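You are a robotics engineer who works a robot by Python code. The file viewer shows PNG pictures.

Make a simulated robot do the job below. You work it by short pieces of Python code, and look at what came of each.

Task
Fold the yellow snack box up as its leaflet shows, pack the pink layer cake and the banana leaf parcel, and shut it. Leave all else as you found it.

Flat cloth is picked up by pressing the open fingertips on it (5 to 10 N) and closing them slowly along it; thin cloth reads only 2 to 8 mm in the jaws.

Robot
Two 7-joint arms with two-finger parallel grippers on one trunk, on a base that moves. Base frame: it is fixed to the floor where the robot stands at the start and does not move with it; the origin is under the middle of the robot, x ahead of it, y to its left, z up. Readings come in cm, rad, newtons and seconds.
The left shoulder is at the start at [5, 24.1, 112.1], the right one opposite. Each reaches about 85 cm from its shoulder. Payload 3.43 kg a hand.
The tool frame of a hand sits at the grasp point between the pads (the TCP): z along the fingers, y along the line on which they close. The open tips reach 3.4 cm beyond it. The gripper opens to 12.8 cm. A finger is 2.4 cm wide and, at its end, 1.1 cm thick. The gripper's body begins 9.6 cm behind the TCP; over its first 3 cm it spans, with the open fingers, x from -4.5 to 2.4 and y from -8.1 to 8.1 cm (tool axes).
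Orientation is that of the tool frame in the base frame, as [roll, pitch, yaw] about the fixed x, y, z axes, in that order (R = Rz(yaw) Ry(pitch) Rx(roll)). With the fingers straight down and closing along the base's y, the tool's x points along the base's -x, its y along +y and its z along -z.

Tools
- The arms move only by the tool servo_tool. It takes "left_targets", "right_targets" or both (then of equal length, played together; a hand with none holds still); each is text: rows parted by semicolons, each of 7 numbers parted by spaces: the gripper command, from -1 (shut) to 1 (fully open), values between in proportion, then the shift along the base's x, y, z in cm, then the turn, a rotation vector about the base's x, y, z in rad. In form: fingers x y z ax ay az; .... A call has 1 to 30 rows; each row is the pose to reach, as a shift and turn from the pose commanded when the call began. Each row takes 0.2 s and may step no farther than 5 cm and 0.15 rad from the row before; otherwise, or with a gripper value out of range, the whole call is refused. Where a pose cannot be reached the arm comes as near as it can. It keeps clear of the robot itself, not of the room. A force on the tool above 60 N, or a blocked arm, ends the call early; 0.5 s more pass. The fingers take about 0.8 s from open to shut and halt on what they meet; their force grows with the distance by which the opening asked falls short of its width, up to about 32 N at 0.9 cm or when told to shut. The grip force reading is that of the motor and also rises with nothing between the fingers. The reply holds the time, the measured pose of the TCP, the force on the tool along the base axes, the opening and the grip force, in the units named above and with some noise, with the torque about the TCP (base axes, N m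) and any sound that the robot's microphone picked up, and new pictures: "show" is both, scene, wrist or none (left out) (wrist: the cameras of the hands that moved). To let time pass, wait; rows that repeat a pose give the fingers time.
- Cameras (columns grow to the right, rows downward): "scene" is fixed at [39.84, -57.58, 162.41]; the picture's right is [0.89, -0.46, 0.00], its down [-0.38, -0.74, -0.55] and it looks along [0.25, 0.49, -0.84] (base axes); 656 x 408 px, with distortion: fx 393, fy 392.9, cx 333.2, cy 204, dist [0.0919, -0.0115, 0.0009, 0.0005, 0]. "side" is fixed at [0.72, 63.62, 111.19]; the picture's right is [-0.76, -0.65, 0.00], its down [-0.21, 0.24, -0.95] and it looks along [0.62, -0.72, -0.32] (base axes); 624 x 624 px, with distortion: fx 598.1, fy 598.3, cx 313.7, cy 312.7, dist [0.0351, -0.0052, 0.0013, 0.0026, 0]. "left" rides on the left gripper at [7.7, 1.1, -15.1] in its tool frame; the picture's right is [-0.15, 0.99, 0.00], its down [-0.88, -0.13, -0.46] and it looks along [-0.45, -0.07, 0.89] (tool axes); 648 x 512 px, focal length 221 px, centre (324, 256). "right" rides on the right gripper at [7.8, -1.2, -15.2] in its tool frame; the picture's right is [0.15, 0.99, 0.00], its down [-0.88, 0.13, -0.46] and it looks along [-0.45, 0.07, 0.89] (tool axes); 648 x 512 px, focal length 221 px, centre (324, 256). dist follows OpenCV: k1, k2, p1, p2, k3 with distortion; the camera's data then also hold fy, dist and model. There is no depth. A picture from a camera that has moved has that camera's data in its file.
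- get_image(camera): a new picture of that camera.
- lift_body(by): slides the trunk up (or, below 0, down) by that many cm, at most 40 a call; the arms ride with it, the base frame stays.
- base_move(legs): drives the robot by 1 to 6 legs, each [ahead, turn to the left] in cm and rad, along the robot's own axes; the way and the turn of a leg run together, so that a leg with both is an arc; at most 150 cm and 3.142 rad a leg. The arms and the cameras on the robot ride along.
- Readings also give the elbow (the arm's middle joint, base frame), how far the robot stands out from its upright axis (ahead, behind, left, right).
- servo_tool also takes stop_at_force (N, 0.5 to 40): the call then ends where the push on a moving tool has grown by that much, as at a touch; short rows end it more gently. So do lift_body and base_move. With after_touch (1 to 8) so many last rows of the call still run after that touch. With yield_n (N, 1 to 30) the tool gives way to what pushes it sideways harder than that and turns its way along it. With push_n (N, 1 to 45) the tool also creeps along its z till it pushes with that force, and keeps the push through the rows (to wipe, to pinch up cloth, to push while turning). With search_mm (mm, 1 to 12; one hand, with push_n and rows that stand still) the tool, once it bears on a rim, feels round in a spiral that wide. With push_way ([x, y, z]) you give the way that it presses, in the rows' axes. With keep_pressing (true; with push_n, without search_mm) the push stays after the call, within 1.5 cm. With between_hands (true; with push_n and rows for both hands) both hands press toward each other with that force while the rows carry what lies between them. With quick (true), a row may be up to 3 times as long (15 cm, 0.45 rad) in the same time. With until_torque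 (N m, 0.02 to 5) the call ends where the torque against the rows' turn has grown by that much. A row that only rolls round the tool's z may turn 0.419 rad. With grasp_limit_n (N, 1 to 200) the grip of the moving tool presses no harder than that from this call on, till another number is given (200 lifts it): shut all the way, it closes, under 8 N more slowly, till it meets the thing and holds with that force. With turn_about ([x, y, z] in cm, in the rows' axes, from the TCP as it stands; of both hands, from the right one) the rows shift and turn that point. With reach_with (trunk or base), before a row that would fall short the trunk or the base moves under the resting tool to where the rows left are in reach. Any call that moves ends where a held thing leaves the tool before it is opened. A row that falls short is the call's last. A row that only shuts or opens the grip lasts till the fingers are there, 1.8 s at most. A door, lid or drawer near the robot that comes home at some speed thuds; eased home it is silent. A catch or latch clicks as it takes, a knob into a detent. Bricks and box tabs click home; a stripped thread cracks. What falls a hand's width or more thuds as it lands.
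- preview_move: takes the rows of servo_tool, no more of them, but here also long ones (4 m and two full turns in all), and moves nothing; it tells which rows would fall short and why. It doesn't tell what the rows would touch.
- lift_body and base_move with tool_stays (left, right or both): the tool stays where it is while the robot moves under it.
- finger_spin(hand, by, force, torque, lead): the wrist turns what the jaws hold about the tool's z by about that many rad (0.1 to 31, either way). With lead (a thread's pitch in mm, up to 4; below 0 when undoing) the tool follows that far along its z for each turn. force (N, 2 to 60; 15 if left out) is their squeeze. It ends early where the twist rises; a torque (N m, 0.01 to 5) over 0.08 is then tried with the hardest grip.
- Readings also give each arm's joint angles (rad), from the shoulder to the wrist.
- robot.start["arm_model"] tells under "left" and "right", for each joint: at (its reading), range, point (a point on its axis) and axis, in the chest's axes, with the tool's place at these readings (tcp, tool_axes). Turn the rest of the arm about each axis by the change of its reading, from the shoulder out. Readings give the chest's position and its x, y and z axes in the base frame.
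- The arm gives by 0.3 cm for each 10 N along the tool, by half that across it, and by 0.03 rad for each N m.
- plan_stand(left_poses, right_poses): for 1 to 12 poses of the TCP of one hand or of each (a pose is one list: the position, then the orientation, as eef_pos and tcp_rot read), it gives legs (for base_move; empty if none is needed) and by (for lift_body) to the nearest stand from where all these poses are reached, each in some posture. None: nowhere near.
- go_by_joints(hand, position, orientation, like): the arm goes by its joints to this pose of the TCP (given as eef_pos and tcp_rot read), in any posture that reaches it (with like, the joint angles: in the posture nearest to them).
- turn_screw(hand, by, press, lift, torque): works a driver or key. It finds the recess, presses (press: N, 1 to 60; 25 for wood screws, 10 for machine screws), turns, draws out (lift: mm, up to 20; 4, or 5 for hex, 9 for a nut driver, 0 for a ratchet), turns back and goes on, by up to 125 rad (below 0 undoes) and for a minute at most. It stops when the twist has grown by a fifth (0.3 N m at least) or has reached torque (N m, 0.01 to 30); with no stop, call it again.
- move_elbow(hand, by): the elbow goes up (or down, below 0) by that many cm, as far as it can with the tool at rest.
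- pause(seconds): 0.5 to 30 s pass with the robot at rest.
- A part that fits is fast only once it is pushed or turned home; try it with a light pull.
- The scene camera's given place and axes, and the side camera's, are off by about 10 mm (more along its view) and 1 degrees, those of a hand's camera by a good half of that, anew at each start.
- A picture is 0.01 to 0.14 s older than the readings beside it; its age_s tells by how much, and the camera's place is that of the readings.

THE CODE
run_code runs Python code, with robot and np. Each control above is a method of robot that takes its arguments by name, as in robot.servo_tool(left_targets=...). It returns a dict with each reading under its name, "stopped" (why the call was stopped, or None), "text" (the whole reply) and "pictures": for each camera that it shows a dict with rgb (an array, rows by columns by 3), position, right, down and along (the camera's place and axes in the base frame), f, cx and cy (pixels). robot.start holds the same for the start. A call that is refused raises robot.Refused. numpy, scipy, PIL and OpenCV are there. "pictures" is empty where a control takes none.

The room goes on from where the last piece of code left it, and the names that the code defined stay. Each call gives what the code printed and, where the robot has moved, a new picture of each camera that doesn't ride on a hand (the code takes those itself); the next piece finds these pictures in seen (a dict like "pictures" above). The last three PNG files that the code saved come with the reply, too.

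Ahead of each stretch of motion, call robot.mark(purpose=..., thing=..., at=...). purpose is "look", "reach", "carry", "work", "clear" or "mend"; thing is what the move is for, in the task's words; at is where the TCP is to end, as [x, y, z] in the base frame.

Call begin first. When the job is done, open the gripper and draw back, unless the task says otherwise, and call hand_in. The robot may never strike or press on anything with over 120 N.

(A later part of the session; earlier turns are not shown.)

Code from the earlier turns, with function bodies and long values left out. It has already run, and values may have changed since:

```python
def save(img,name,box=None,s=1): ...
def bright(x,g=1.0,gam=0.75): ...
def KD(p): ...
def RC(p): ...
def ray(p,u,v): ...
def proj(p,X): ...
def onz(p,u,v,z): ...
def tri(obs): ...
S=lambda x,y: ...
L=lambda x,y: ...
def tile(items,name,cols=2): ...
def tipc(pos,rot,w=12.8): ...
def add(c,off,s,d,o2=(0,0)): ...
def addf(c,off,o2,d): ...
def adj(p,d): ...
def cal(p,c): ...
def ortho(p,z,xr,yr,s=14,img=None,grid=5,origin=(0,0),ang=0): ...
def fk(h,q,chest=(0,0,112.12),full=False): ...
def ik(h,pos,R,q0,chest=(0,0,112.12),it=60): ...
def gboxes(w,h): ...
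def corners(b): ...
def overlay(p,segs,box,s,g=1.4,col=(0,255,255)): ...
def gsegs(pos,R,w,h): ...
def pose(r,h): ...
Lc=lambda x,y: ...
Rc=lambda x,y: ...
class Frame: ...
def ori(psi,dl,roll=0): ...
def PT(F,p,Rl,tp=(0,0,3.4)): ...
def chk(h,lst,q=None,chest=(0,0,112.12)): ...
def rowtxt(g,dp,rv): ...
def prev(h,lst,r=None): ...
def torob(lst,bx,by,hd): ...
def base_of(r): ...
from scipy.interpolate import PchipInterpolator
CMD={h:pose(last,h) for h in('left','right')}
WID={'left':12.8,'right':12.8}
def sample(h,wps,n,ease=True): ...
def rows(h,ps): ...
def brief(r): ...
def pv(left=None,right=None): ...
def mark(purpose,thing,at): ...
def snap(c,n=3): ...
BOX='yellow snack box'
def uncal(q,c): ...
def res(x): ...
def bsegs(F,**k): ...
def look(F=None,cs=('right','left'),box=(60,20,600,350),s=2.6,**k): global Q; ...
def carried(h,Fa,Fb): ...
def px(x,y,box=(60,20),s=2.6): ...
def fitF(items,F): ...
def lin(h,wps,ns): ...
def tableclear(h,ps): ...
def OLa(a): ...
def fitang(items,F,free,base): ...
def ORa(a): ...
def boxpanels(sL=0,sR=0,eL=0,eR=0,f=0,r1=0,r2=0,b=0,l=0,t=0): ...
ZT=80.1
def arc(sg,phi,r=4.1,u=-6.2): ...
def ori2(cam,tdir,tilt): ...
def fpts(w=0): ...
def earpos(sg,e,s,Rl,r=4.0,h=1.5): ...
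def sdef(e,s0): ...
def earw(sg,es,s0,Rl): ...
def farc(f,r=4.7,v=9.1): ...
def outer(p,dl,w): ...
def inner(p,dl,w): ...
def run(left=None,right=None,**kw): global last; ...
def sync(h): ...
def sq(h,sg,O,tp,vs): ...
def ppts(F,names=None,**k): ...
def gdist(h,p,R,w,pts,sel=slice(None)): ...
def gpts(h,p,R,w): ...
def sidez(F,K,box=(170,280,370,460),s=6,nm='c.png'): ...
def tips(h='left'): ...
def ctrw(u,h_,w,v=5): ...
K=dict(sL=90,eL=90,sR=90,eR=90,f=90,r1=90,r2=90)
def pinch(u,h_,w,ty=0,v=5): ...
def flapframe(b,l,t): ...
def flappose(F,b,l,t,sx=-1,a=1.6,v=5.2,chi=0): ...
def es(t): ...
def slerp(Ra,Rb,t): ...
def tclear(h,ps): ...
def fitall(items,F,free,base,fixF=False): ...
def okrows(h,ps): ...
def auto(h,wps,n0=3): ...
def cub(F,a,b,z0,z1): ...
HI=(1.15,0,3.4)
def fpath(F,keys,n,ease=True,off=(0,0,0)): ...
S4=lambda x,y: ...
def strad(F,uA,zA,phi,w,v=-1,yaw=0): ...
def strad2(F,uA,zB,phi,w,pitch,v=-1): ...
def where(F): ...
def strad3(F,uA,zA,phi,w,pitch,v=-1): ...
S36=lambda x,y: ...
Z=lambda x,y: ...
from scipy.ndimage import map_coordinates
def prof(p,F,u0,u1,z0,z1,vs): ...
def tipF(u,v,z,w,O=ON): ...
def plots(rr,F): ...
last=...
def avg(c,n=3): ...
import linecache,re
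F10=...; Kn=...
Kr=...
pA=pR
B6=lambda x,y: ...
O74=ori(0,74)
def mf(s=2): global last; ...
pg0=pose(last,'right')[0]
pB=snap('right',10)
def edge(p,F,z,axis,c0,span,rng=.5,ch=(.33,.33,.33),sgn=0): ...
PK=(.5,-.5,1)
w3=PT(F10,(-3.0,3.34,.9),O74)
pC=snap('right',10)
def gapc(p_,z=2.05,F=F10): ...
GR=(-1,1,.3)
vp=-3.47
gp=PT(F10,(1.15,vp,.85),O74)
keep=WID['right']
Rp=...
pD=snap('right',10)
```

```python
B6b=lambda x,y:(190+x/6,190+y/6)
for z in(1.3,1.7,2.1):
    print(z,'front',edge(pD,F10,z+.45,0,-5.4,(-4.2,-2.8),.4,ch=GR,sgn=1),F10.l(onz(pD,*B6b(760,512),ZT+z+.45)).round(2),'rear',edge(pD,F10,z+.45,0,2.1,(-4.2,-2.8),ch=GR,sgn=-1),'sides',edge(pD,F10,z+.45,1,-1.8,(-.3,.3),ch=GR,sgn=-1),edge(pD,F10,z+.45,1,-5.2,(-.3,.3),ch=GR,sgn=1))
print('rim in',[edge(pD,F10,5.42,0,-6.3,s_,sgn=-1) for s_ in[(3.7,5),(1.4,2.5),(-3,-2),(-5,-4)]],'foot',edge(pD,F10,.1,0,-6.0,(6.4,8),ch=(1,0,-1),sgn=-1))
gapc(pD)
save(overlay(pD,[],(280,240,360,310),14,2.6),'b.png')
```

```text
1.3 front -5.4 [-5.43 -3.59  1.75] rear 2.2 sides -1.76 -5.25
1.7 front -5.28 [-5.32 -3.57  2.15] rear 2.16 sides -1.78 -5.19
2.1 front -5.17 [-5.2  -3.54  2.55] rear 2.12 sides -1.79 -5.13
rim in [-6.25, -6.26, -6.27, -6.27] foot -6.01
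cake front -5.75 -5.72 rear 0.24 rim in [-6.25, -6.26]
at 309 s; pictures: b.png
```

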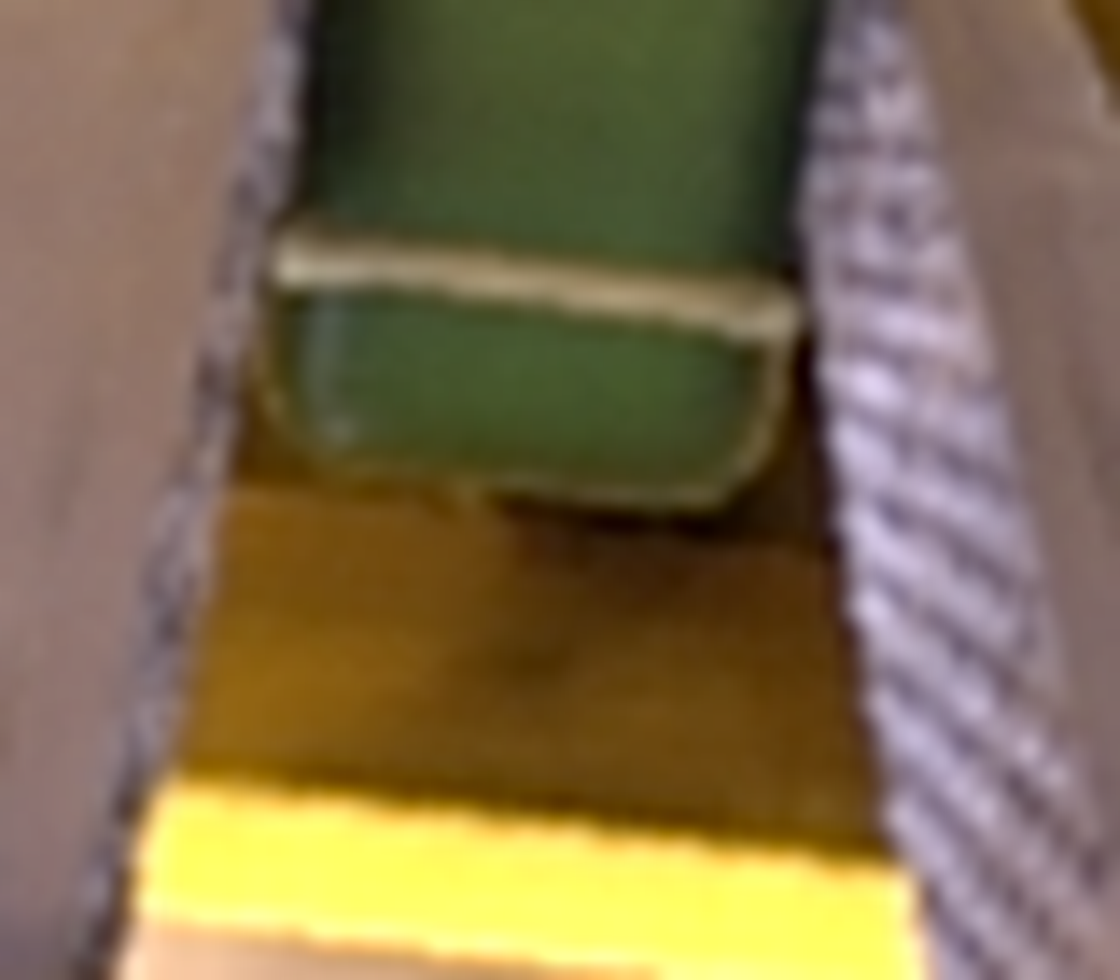

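```python
w4=PT(F10,(-2.31,vp,.83),O74)
run(right=sample('right',[(*w4,0)],3),stop_at_force=3)
pE=snap('right',10); save(overlay(pE,[],(190,190,410,350),6,1.8),'b.png')
def gapp(p_,F=F10): print('parcel front',edge(p_,F,1.7,0,-5.75,(-4.2,-2.8),.4,ch=GR,sgn=1),'rear',edge(p_,F,1.7,0,1.7,(-4.2,-2.8),ch=GR,sgn=-1),'rim in',[edge(p_,F,5.42,0,-6.3,s_,sgn=-1) for s_ in[(-3,-2.2),(-4.7,-4)]])
gapp(pE); gapc(pE)
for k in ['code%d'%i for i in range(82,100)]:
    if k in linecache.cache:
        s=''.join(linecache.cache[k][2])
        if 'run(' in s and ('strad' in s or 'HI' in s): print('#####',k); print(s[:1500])
```

```text
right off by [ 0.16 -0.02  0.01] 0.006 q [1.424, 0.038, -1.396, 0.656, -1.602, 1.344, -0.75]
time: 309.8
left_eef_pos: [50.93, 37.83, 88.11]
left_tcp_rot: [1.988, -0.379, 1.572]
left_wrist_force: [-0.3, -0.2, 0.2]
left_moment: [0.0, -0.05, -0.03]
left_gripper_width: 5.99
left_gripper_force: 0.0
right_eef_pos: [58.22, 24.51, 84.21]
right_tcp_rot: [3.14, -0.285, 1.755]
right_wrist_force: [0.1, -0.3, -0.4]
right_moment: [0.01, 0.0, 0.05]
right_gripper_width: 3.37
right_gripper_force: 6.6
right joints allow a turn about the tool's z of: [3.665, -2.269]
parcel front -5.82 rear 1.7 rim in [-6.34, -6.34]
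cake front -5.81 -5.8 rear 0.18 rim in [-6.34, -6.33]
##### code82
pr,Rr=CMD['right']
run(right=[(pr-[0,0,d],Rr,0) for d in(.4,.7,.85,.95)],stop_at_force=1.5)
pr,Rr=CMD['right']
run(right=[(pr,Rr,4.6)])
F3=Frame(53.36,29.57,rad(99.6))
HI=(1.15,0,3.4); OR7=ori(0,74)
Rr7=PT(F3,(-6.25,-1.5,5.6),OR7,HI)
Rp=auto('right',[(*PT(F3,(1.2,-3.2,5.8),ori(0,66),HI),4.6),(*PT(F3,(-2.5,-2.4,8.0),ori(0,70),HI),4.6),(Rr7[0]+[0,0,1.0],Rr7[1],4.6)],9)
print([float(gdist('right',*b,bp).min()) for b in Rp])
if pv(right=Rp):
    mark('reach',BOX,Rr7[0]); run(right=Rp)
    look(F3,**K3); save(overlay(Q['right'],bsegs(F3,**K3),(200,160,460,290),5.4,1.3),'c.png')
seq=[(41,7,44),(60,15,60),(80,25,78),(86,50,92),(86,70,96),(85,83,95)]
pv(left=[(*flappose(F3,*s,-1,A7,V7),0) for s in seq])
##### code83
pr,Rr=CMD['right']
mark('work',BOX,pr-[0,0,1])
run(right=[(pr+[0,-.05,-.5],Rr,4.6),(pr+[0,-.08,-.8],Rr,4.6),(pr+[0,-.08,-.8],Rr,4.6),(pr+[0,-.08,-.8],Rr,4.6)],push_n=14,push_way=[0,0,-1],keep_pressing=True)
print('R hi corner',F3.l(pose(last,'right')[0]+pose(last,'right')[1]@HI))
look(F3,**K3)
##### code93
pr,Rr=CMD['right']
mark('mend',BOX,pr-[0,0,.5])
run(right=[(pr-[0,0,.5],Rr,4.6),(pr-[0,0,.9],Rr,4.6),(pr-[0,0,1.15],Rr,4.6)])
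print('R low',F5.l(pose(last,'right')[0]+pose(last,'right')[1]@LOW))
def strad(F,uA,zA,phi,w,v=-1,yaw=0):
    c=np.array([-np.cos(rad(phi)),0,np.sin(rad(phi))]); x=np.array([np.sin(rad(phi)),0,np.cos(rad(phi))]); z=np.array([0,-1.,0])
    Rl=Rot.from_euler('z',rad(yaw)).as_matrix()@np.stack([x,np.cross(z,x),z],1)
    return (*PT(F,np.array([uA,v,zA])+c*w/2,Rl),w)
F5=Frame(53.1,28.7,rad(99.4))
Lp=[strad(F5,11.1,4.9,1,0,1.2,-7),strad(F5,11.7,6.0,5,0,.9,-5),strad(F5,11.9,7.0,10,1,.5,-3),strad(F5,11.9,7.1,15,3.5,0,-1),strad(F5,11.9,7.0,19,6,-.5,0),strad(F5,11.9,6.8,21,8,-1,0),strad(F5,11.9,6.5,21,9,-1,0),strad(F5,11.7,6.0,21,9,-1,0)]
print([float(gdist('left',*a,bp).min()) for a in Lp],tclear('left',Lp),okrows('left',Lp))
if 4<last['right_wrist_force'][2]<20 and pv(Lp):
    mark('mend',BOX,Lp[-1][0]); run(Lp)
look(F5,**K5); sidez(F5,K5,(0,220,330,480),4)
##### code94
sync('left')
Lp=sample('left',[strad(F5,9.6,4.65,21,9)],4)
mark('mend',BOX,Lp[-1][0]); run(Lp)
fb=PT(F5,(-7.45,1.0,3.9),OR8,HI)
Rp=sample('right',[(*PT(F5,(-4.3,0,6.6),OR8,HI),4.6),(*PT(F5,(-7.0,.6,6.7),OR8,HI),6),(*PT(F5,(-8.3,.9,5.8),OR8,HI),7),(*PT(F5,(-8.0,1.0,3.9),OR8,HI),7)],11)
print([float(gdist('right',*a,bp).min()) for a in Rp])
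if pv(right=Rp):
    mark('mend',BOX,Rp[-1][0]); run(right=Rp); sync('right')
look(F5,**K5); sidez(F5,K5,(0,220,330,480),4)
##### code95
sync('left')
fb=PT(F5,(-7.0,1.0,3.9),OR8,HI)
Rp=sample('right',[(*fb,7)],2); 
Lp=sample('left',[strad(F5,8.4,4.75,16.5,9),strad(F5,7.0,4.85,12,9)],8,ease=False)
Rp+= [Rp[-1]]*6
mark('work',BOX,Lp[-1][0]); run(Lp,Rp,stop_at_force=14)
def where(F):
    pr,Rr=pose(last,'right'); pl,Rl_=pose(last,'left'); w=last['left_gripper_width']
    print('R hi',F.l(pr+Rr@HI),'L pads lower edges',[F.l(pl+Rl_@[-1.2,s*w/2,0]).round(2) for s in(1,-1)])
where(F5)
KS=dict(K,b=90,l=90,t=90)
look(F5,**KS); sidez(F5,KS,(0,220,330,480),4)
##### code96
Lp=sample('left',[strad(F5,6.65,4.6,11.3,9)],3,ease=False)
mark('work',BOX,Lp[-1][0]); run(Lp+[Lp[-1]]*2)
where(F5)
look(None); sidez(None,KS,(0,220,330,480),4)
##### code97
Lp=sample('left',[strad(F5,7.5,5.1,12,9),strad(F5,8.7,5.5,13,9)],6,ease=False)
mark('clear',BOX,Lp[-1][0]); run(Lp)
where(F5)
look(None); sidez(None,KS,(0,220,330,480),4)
at 310 s; pictures: scene, side, b.png
```

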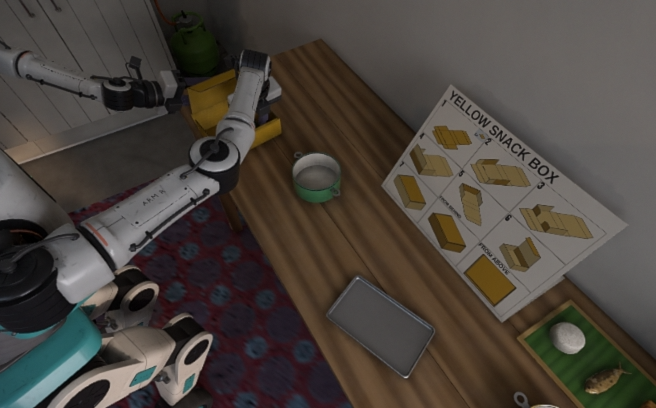

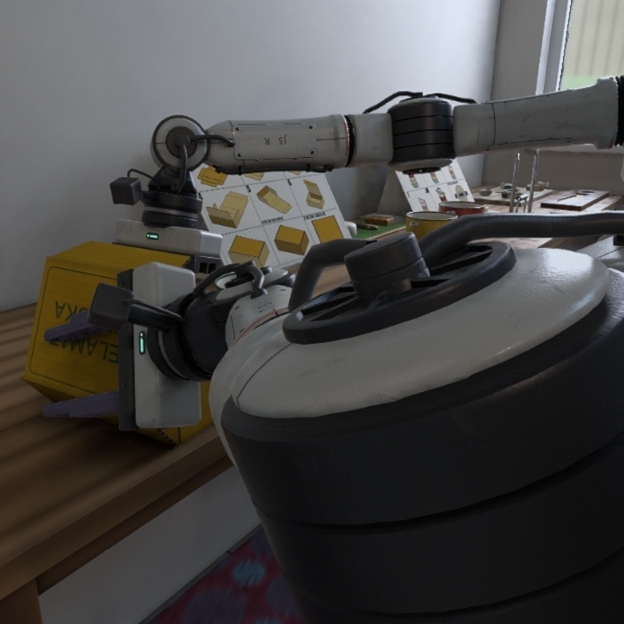

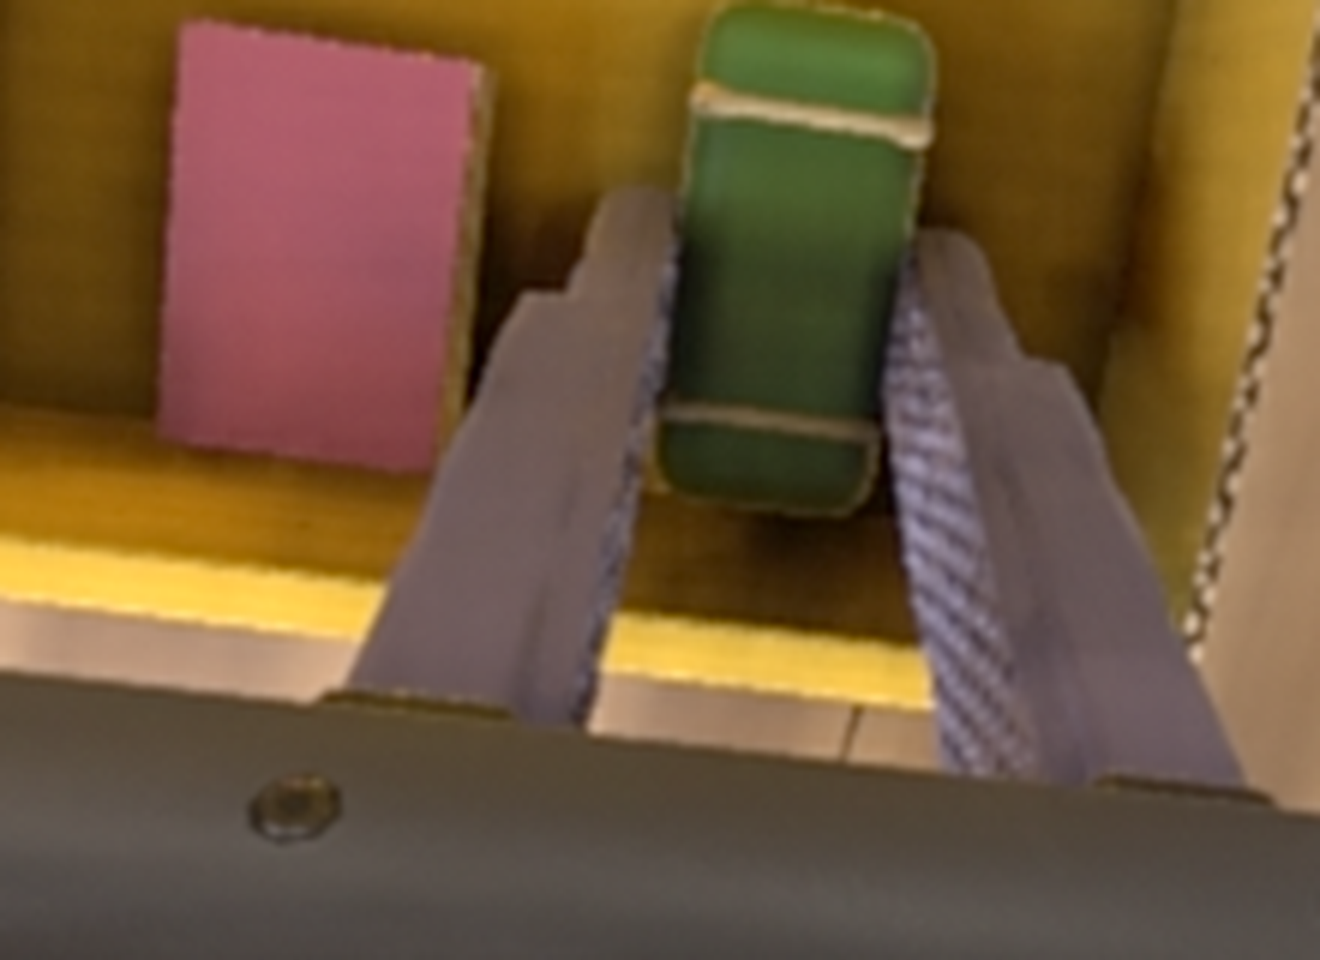

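```python
O72=ori(0,72)
Rp=[(*w4,4.6)]*3
keep=WID['right']; WID['right']=4.6
Rp+=sample('right',[(*PT(F10,(-2.3,vp,3.3),O74),4.6),(*PT(F10,(-2.8,-2,11),O74),5),(*PT(F10,(-1.5,-.4,17.6),O72,HI),5),(*PT(F10,(-.3,0,18.2),O72,HI),5)],11); WID['right']=keep
Lt=strad3(F10,9.3,3.9,64,6,21)
Lp=[(*CMD['left'],6)]*12+sample('left',[Lt],5); Rp+=[Rp[-1]]*3
bp=ppts(F10,['flap','lid'],**Kr)
print([float(gdist('right',*b,bp).min()) for b in Rp],tclear('left',Lp),F10.R.T@(Lt[0]-CMD['left'][0]))
if pv(Lp,Rp):
    mark('reach',BOX,Rp[-1][0]); run(Lp,Rp,grasp_limit_n=200)
    look(F10,cs=('right',),**Kn); sidez(F10,Kn,(0,180,330,480),3.6)
    pF=snap('right',8); save(overlay(pF,[],(220,170,420,290),7,1.6),'b.png')
```

```text
[2.6, 2.6, 2.6, 3.6, 4.6, 4.7, 4.9, 4.6, 4.1, 3.6, 3.0, 2.5, 2.4, 1.6, 1.6, 1.6, 1.6] 3.07 [-2.32   0.017 -0.04 ]
preview: every row is in reach
left off by [-0.   -0.16 -0.12] 0.007 q [1.203, 0.733, -1.623, 1.888, -0.044, -0.93, -0.478]
right off by [ 0.12  0.14 -0.06] 0.004 q [1.676, 0.096, -1.309, 0.853, -1.506, 1.578, -0.55]
time: 314.1
left_eef_pos: [51.4, 35.66, 88.11]
left_tcp_rot: [1.973, -0.415, 1.58]
left_wrist_force: [0.8, 0.4, 0.0]
left_moment: [0.0, 0.01, 0.01]
left_gripper_width: 5.99
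left_gripper_force: 0.3
right_eef_pos: [54.62, 24.83, 101.12]
right_tcp_rot: [3.14, -0.312, 1.751]
right_wrist_force: [0.3, -0.1, -0.4]
right_moment: [0.0, 0.0, 0.01]
right_gripper_width: 4.94
right_gripper_force: 0.1
left joints allow a turn about the tool's z of: [3.316, -4.189]
right joints allow a turn about the tool's z of: [3.491, -2.443]
at 314 s; pictures: scene, side, a.png, c.png, b.png
```

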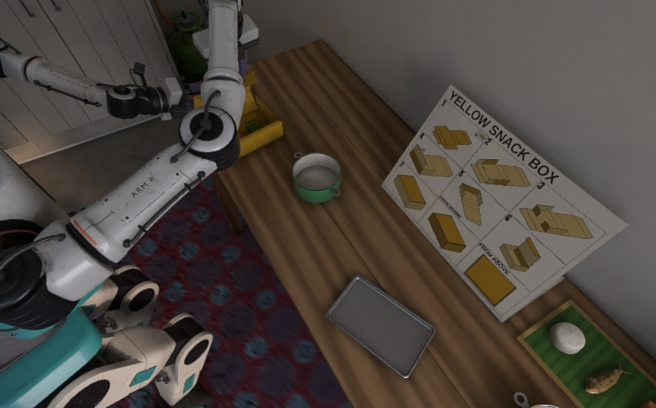

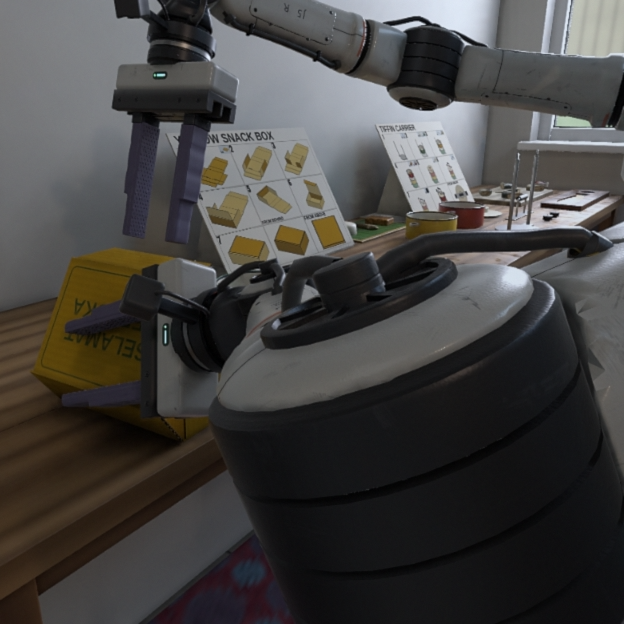

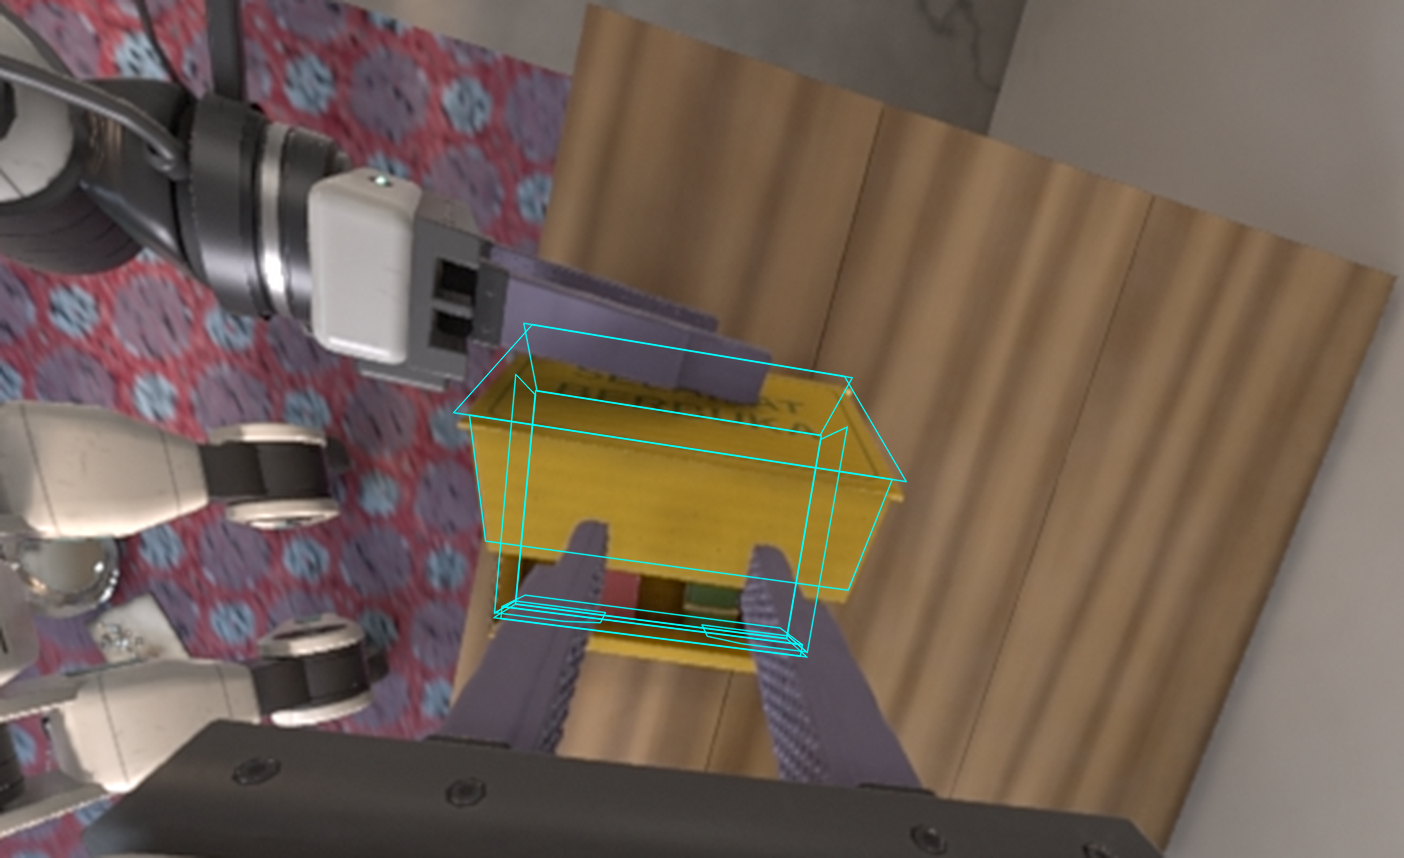

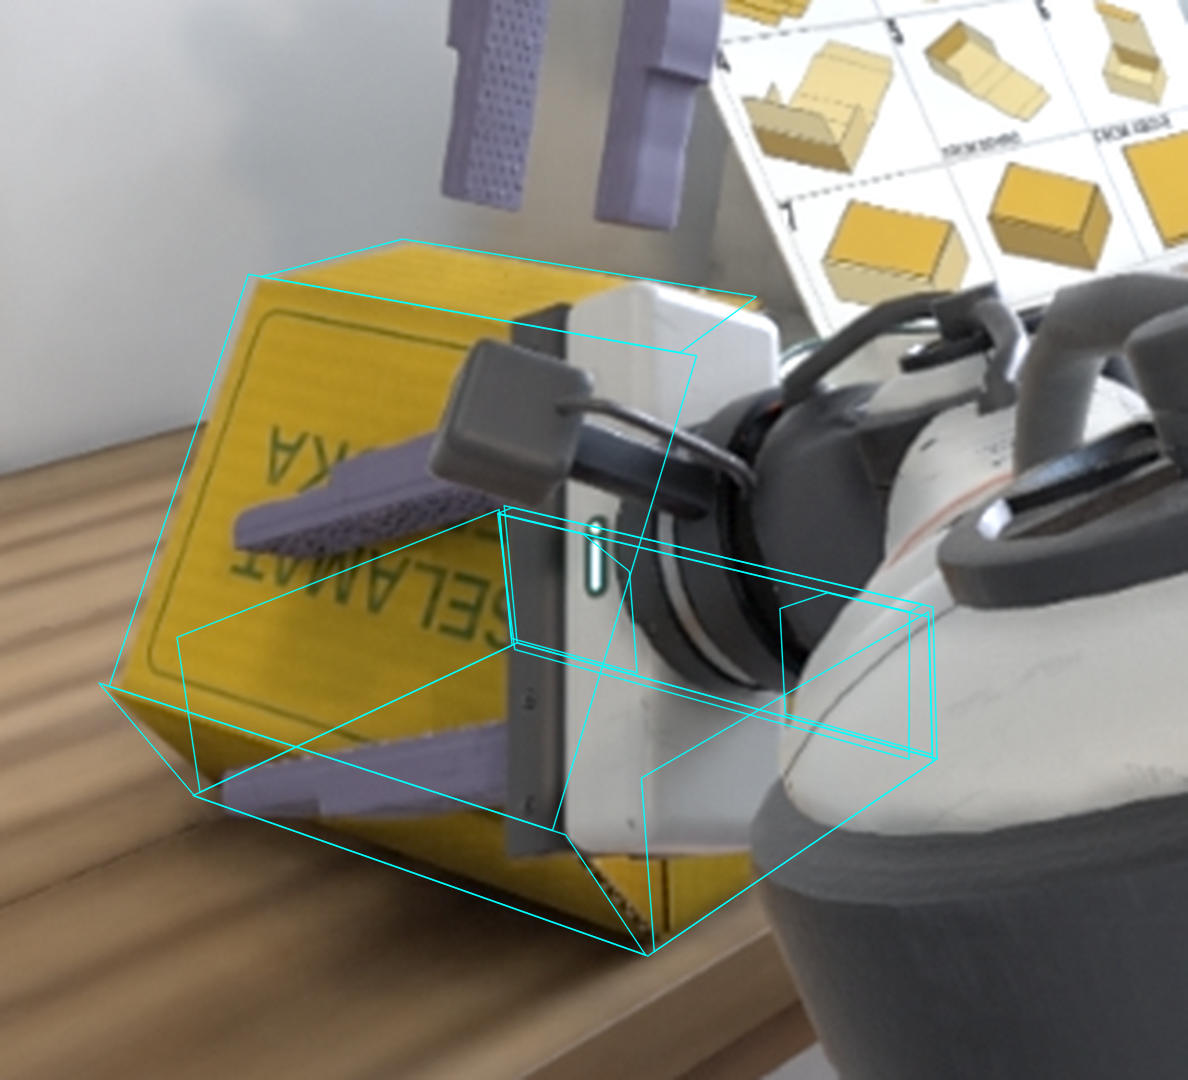

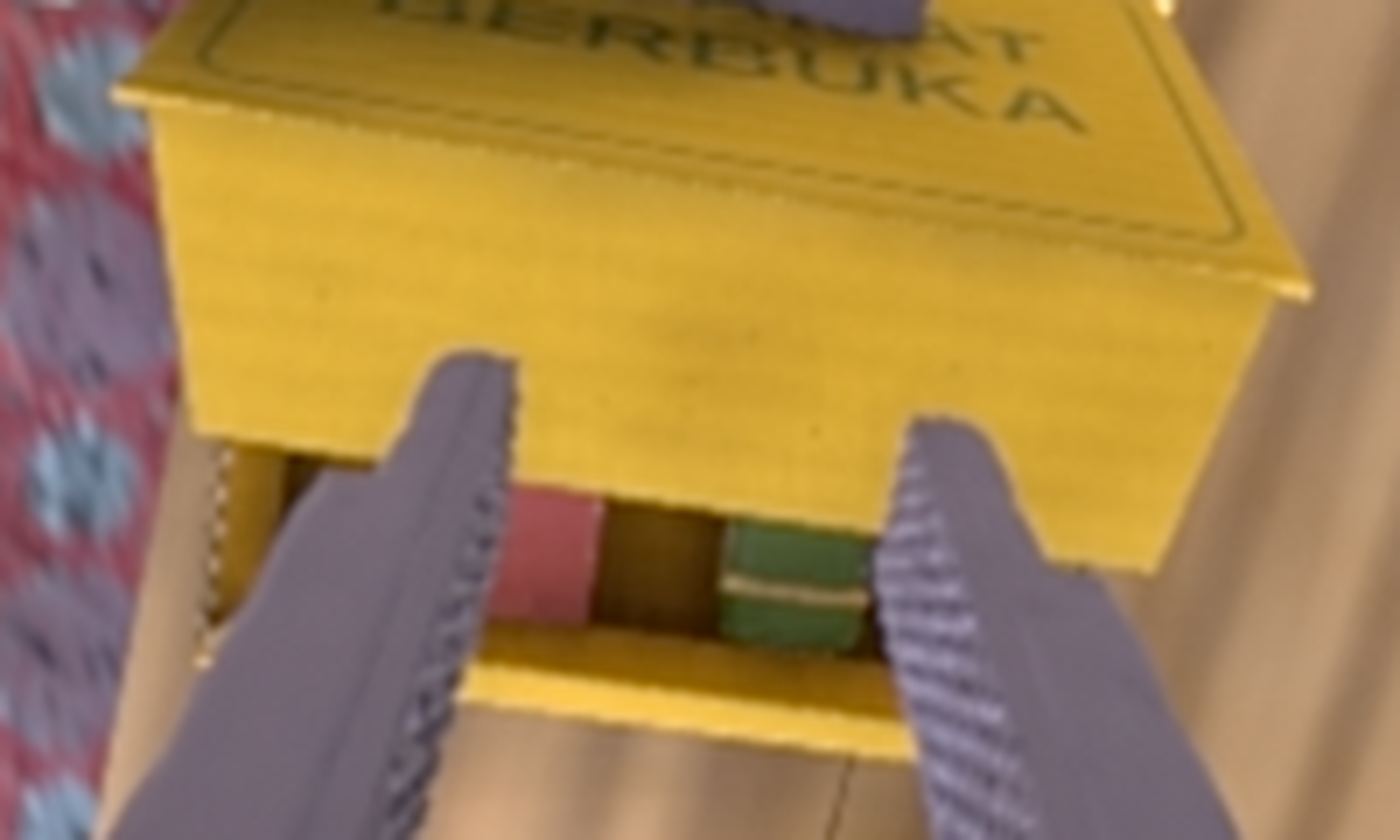

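```python
K=dict(K,f=87); Kn=dict(Kn,f=87)
B7=lambda x,y:((220+x/7-60)*2.6,(170+y/7-20)*2.6)
F11,Kn=fitall([('right',B7(198,665),'front',2),('right',B7(113,93),'lid',2),('right',B7(1310,293),'lid',3),('right',B7(196,432),'flap',2),('right',B7(1155,574),'flap',3),('right',B7(1172,10),'back',3),('side',S36(664,945),'floor',2),('side',S36(112,692),'back',3),('side',S36(258,280),'lid',3),('side',S36(414,243),'flap',3)],F10,['b','l','t'],Kn)
print('rim in',[edge(pF,F11,5.42,0,-6.3,s_,sgn=-1) for s_ in[(2,3),(-4.5,-3.5)]],'cake',edge(pF,F11,2.05,0,-5.8,(1.7,3),.4,ch=PK,sgn=1),'parcel',edge(pF,F11,1.7,0,-5.75,(-4.2,-2.8),.4,ch=GR,sgn=1))
where(F11); print(boxpanels(**Kn)['flap'])
```

```text
[54.306 26.135 80.1  ] 99.7 {'b': np.float64(55.4), 'l': np.float64(65.4), 't': np.float64(52.5)} res [ 0.8 -0.1  0.6 -0.4 -0.1 -0.7 -0.2 -0.4  0.  -0.2  0.3 -1.5  0.2 -1.5  0.3 -1.8  1.4  0.4  0.4  0. ]
rim in [-6.2, -6.2] cake -5.68 parcel -5.56
R hi [ 0.799 -0.071 18.137] L tips lower edges [array([ 7.54, -2.71,  8.83]), array([10.11, -0.75,  3.79])]
[[ 3.35  -8.1   15.35 ]
 [ 3.35   8.1   15.35 ]
 [-1.119  7.03  15.871]
 [-1.119 -7.03  15.871]]
at 314 s; pictures: none, as the robot has not moved
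```

```python
def cpt(b,l,t,a=2.8):
    Pc,d=flapframe(b,l,t); nrm=np.array([d[2],0,-d[0]]); return Pc+a*d+.1*nrm
keys=np.array([(55.4,65.4,52.5,72,10.1,3.8,64,6,21),(58,77,57,74,9.35,3.7,56,6.3,18),(60,90,64,77,9.15,3.65,41,7.5,11),(61,102,73,80,9.1,3.6,27,9,6)],float)
I_=PchipInterpolator([0,1/3,2/3,1],keys)
Rp=[(*PT(F11,cpt(*keys[0,:3])+[0,0,dz],O72,HI),5) for dz in(1.6,.5)]; Lp=[(*CMD['left'],6)]*2
n=13
for i in range(1,n+1):
    t_=i/n; t_=np.sin(t_*np.pi/2)*.5+.5*t_; k=I_(t_)
    Rp.append((*PT(F11,cpt(*k[:3])+[0,0,.3*max(0,1-4*t_)],ori(0,k[3]),HI),5)); Lp.append(strad3(F11,*k[4:]))
    bp=ppts(F11,['lid','back'],**dict(K,b=k[0],l=k[1],t=k[2]))
    print(cpt(*k[:3]).round(2),boxpanels(b=k[0],l=k[1],t=k[2])['flap'][2,[0,2]].round(1),gdist('left',*Lp[-1],bp)[:5],gdist('right',*Rp[-1],gpts('left',*Lp[-1])).min())
print(tclear('left',Lp),okrows('left',Lp),okrows('right',Rp))
if okrows('left',Lp) and tclear('left',Lp)>.5 and pv(Lp,Rp):
    mark('work',BOX,Rp[-1][0]); run(Lp,Rp,stop_at_force=9)
    Kt=dict(K,b=61,l=102,t=73); look(F11,**Kt); sidez(F11,Kt,(0,220,330,480),4); where(F11)
```

```text
[-0.27  0.   15.07] [-2. 15.] [0.1 0.3 0.2 1.  0. ] 5.1
[-1.07  0.   14.29] [-2.8 14.1] [-0.1  0.2  0.3  1.   0.3] 5.5
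[-1.79  0.   13.45] [-3.5 13.1] [-0.1  0.1  0.3  1.1  0.7] 5.9
[-2.44  0.   12.56] [-4. 12.] [-0.2  0.   0.3  1.2  1. ] 6.3
[-3.    0.   11.62] [-4.5 10.9] [-0.2 -0.1  0.4  1.1  1.4] 6.7
[-3.46  0.   10.67] [-4.9  9.8] [-0.2 -0.2  0.3  1.   1.7] 6.4
[-3.8   0.    9.79] [-5.2  8.8] [-0.1 -0.3  0.4  1.   2. ] 6.1
[-4.03  0.    8.99] [-5.3  7.9] [-0.1 -0.3  0.5  1.   2.3] 5.8
[-4.19  0.    8.27] [-5.4  7.1] [-0.  -0.3  0.4  0.9  2.4] 5.5
[-4.29  0.    7.62] [-5.4  6.3] [-0.1 -0.3  0.4  0.9  2.6] 5.2
[-4.35  0.    7.06] [-5.4  5.7] [-0.  -0.3  0.5  0.9  2.7] 4.9
[-4.37  0.    6.57] [-5.3  5.2] [ 0.  -0.3  0.5  0.8  2.8] 4.5
[-4.38  0.    6.17] [-5.2  4.7] [ 0.  -0.3  0.4  0.8  2.8] 4.2
1.98 True True
preview: every row is in reach
left off by [-0.01 -0.09 -0.07] 0.009 q [1.178, 0.606, -1.841, 1.831, -0.538, -1.096, -0.733]
right off by [ 0.14 -0.08  0.12] 0.005 q [1.513, 0.208, -1.426, 1.021, -1.599, 1.506, -0.515]
time: 320.1
left_eef_pos: [51.32, 31.26, 87.08]
left_tcp_rot: [1.8, -1.081, 1.531]
left_wrist_force: [-0.4, 0.4, -1.0]
left_moment: [-0.03, 0.0, -0.08]
left_gripper_width: 9.0
left_gripper_force: 0.6
right_eef_pos: [55.47, 20.04, 89.54]
right_tcp_rot: [-3.137, -0.175, 1.741]
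right_wrist_force: [0.5, -1.2, 1.0]
right_moment: [-0.05, 0.0, 0.0]
right_gripper_width: 4.94
right_gripper_force: 0.1
left joints allow a turn about the tool's z of: [2.793, -5.061]
right joints allow a turn about the tool's z of: [3.491, -2.443]
R hi [-4.48  -0.106  6.292] L tips lower edges [array([ 0.99, -1.38,  7.62]), array([ 8.98, -0.98,  3.5 ])]
at 320 s; pictures: scene, side, a.png, b.png, c.png
```

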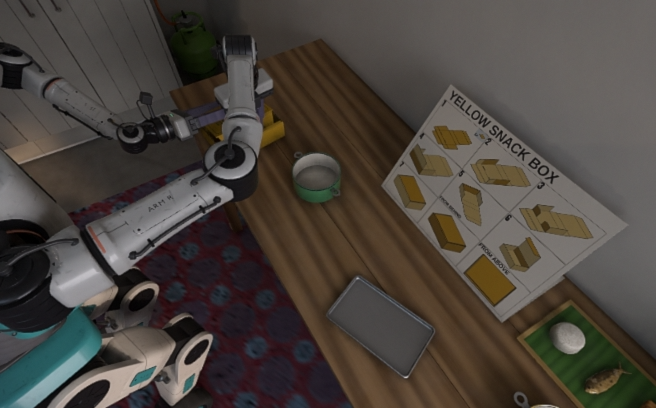

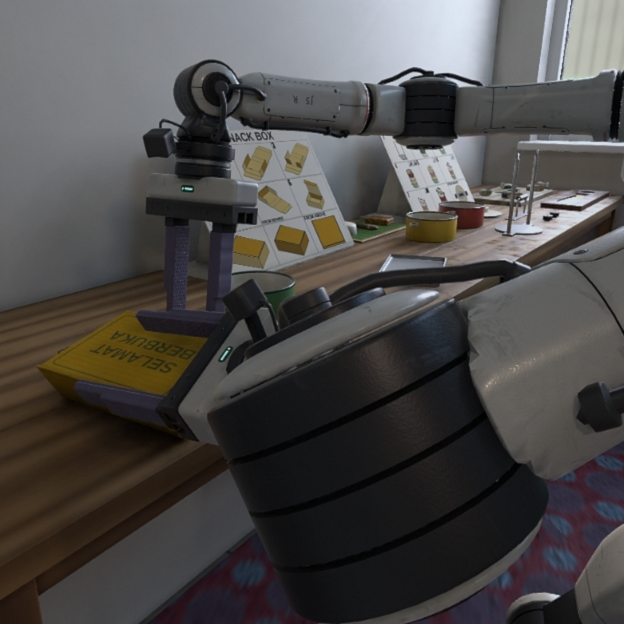

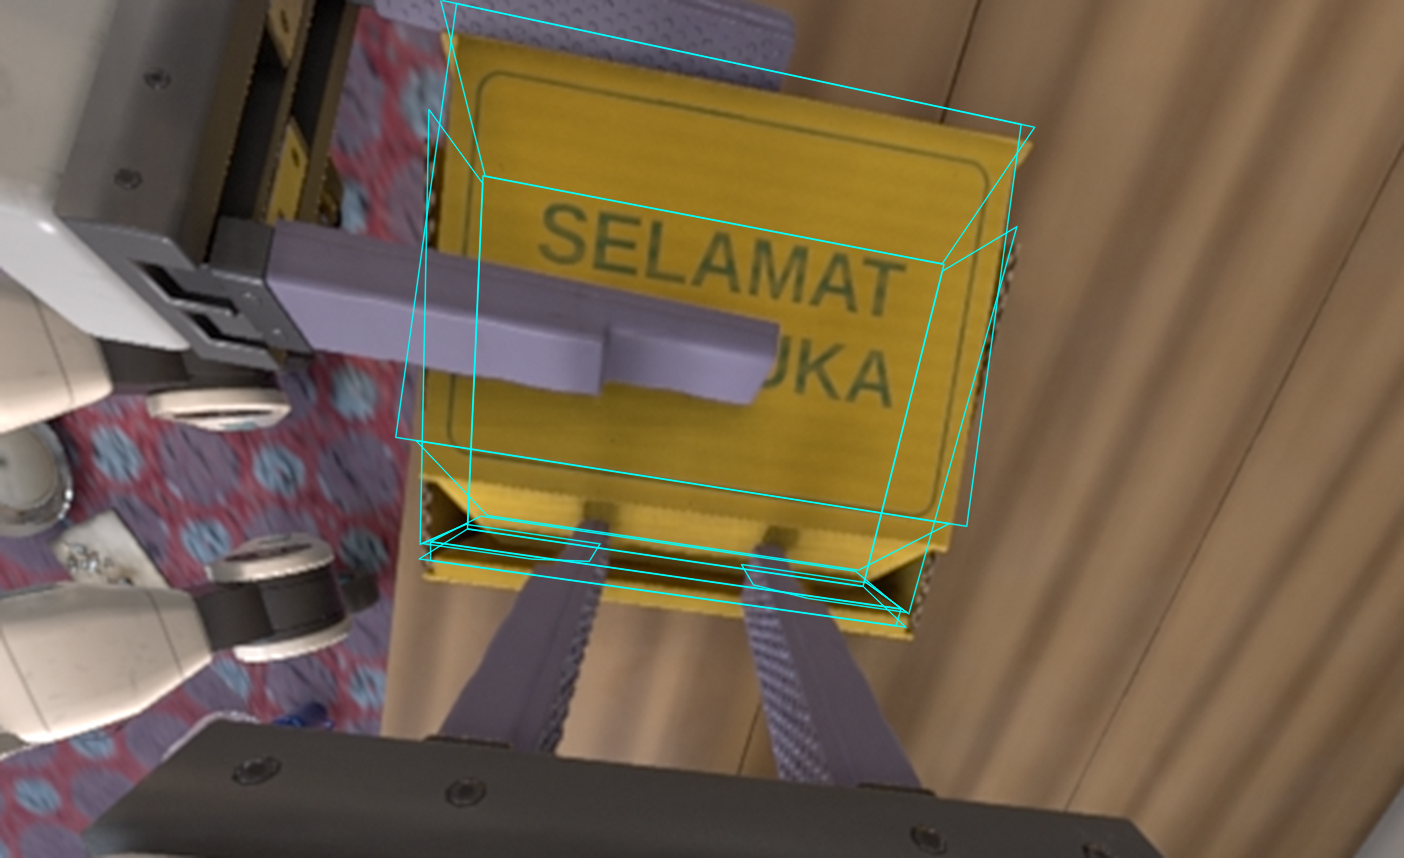

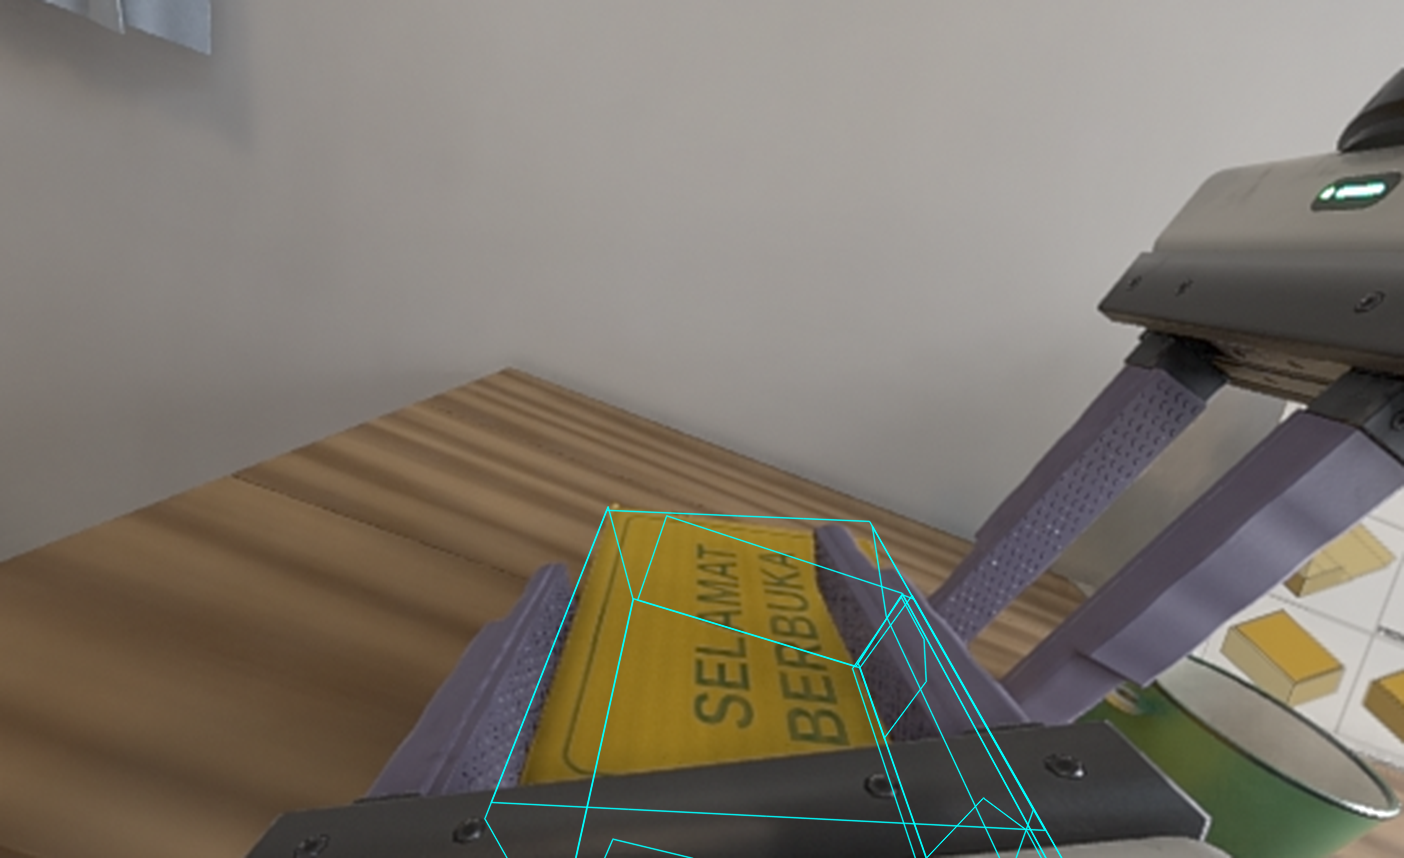

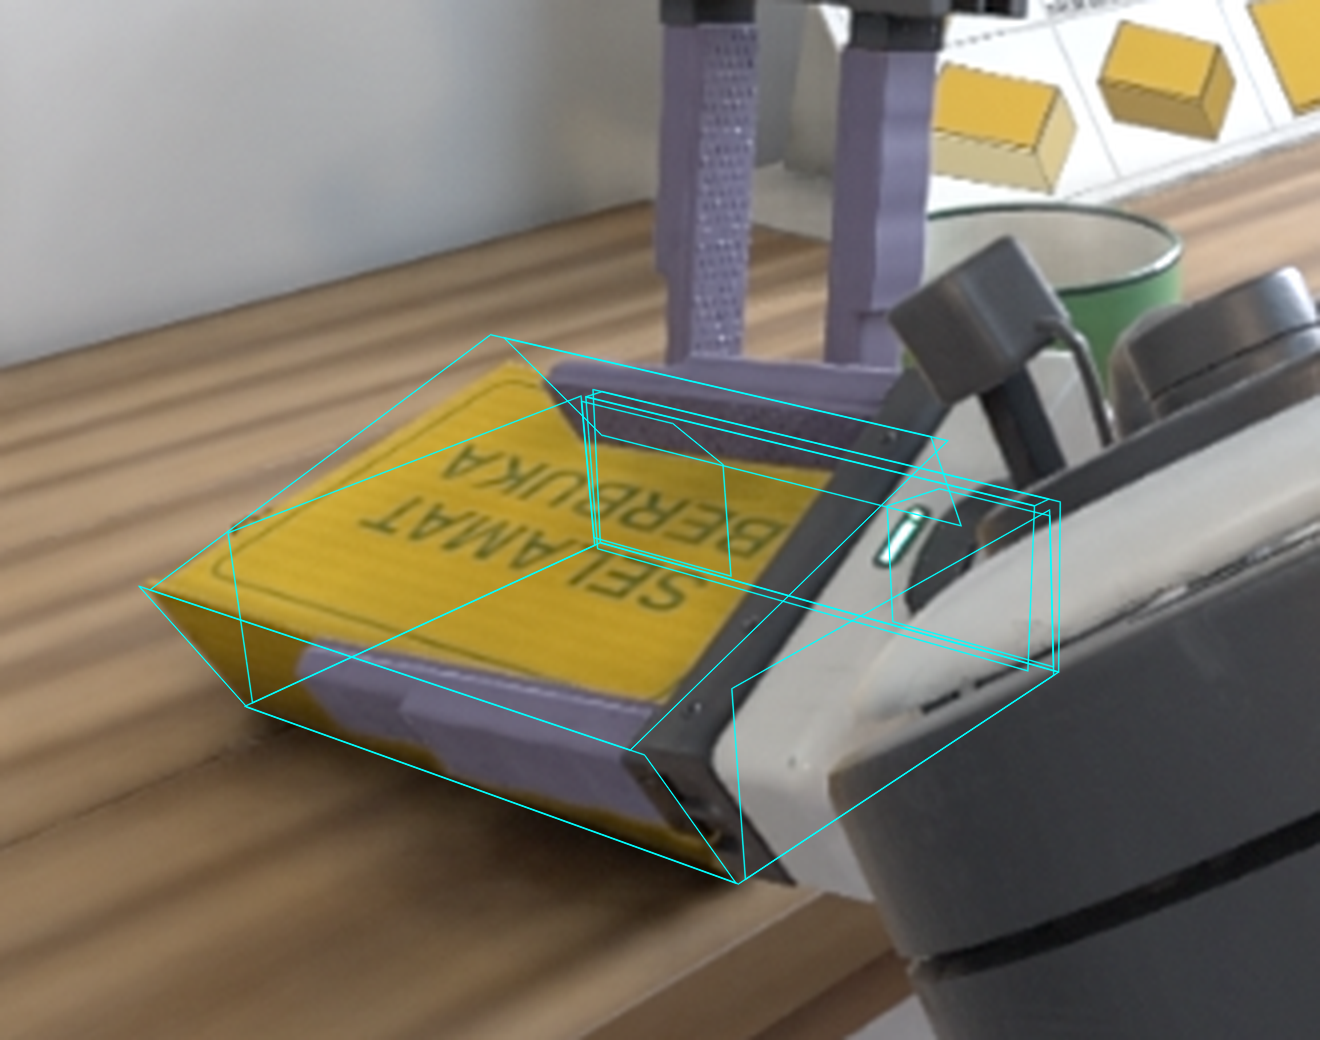

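```python
F12,Kt=fitall([('right',(423,578),'front',2),('right',(914,639),'front',3),('right',(419,476),'lid',2),('right',(948,551),'lid',3),('right',(482,529),'flap',2),('right',(865,582),'flap',3),('right',(441,32),'back',2),('right',(1033,144),'back',3),('side',S4(150,580),'back',3),('side',S4(510,365),'lid',3),('left',(614,504),'back',3)],F11,['b','l','t'],Kt)
where(F12); print(boxpanels(**Kt)['flap'][[0,2]],boxpanels(**Kt)['lid'][0])
look(F12,cs=('right',),**Kt)
```

```text
[54.547 25.659 80.1  ] 100.5 {'b': np.float64(62.4), 'l': np.float64(105.3), 't': np.float64(70.8)} res [ 1.2 -0.4 -1.7 -0.7 -1.3 -1.6  1.4 -2.   7.   1.9 -4.9 -0.7 -0.3 -0.4 -0.6  0.5  1.2 -0.7 -0.4 -2.3  1.6  1.8]
R hi [-3.969  0.106  6.292] L tips lower edges [array([ 1.48, -1.24,  7.62]), array([ 9.48, -0.95,  3.5 ])]
[[-3.101 -8.1    7.503]
 [-5.457  7.03   3.669]] [ 9.304 -8.67   4.784]
at 320 s; pictures: a.png
```

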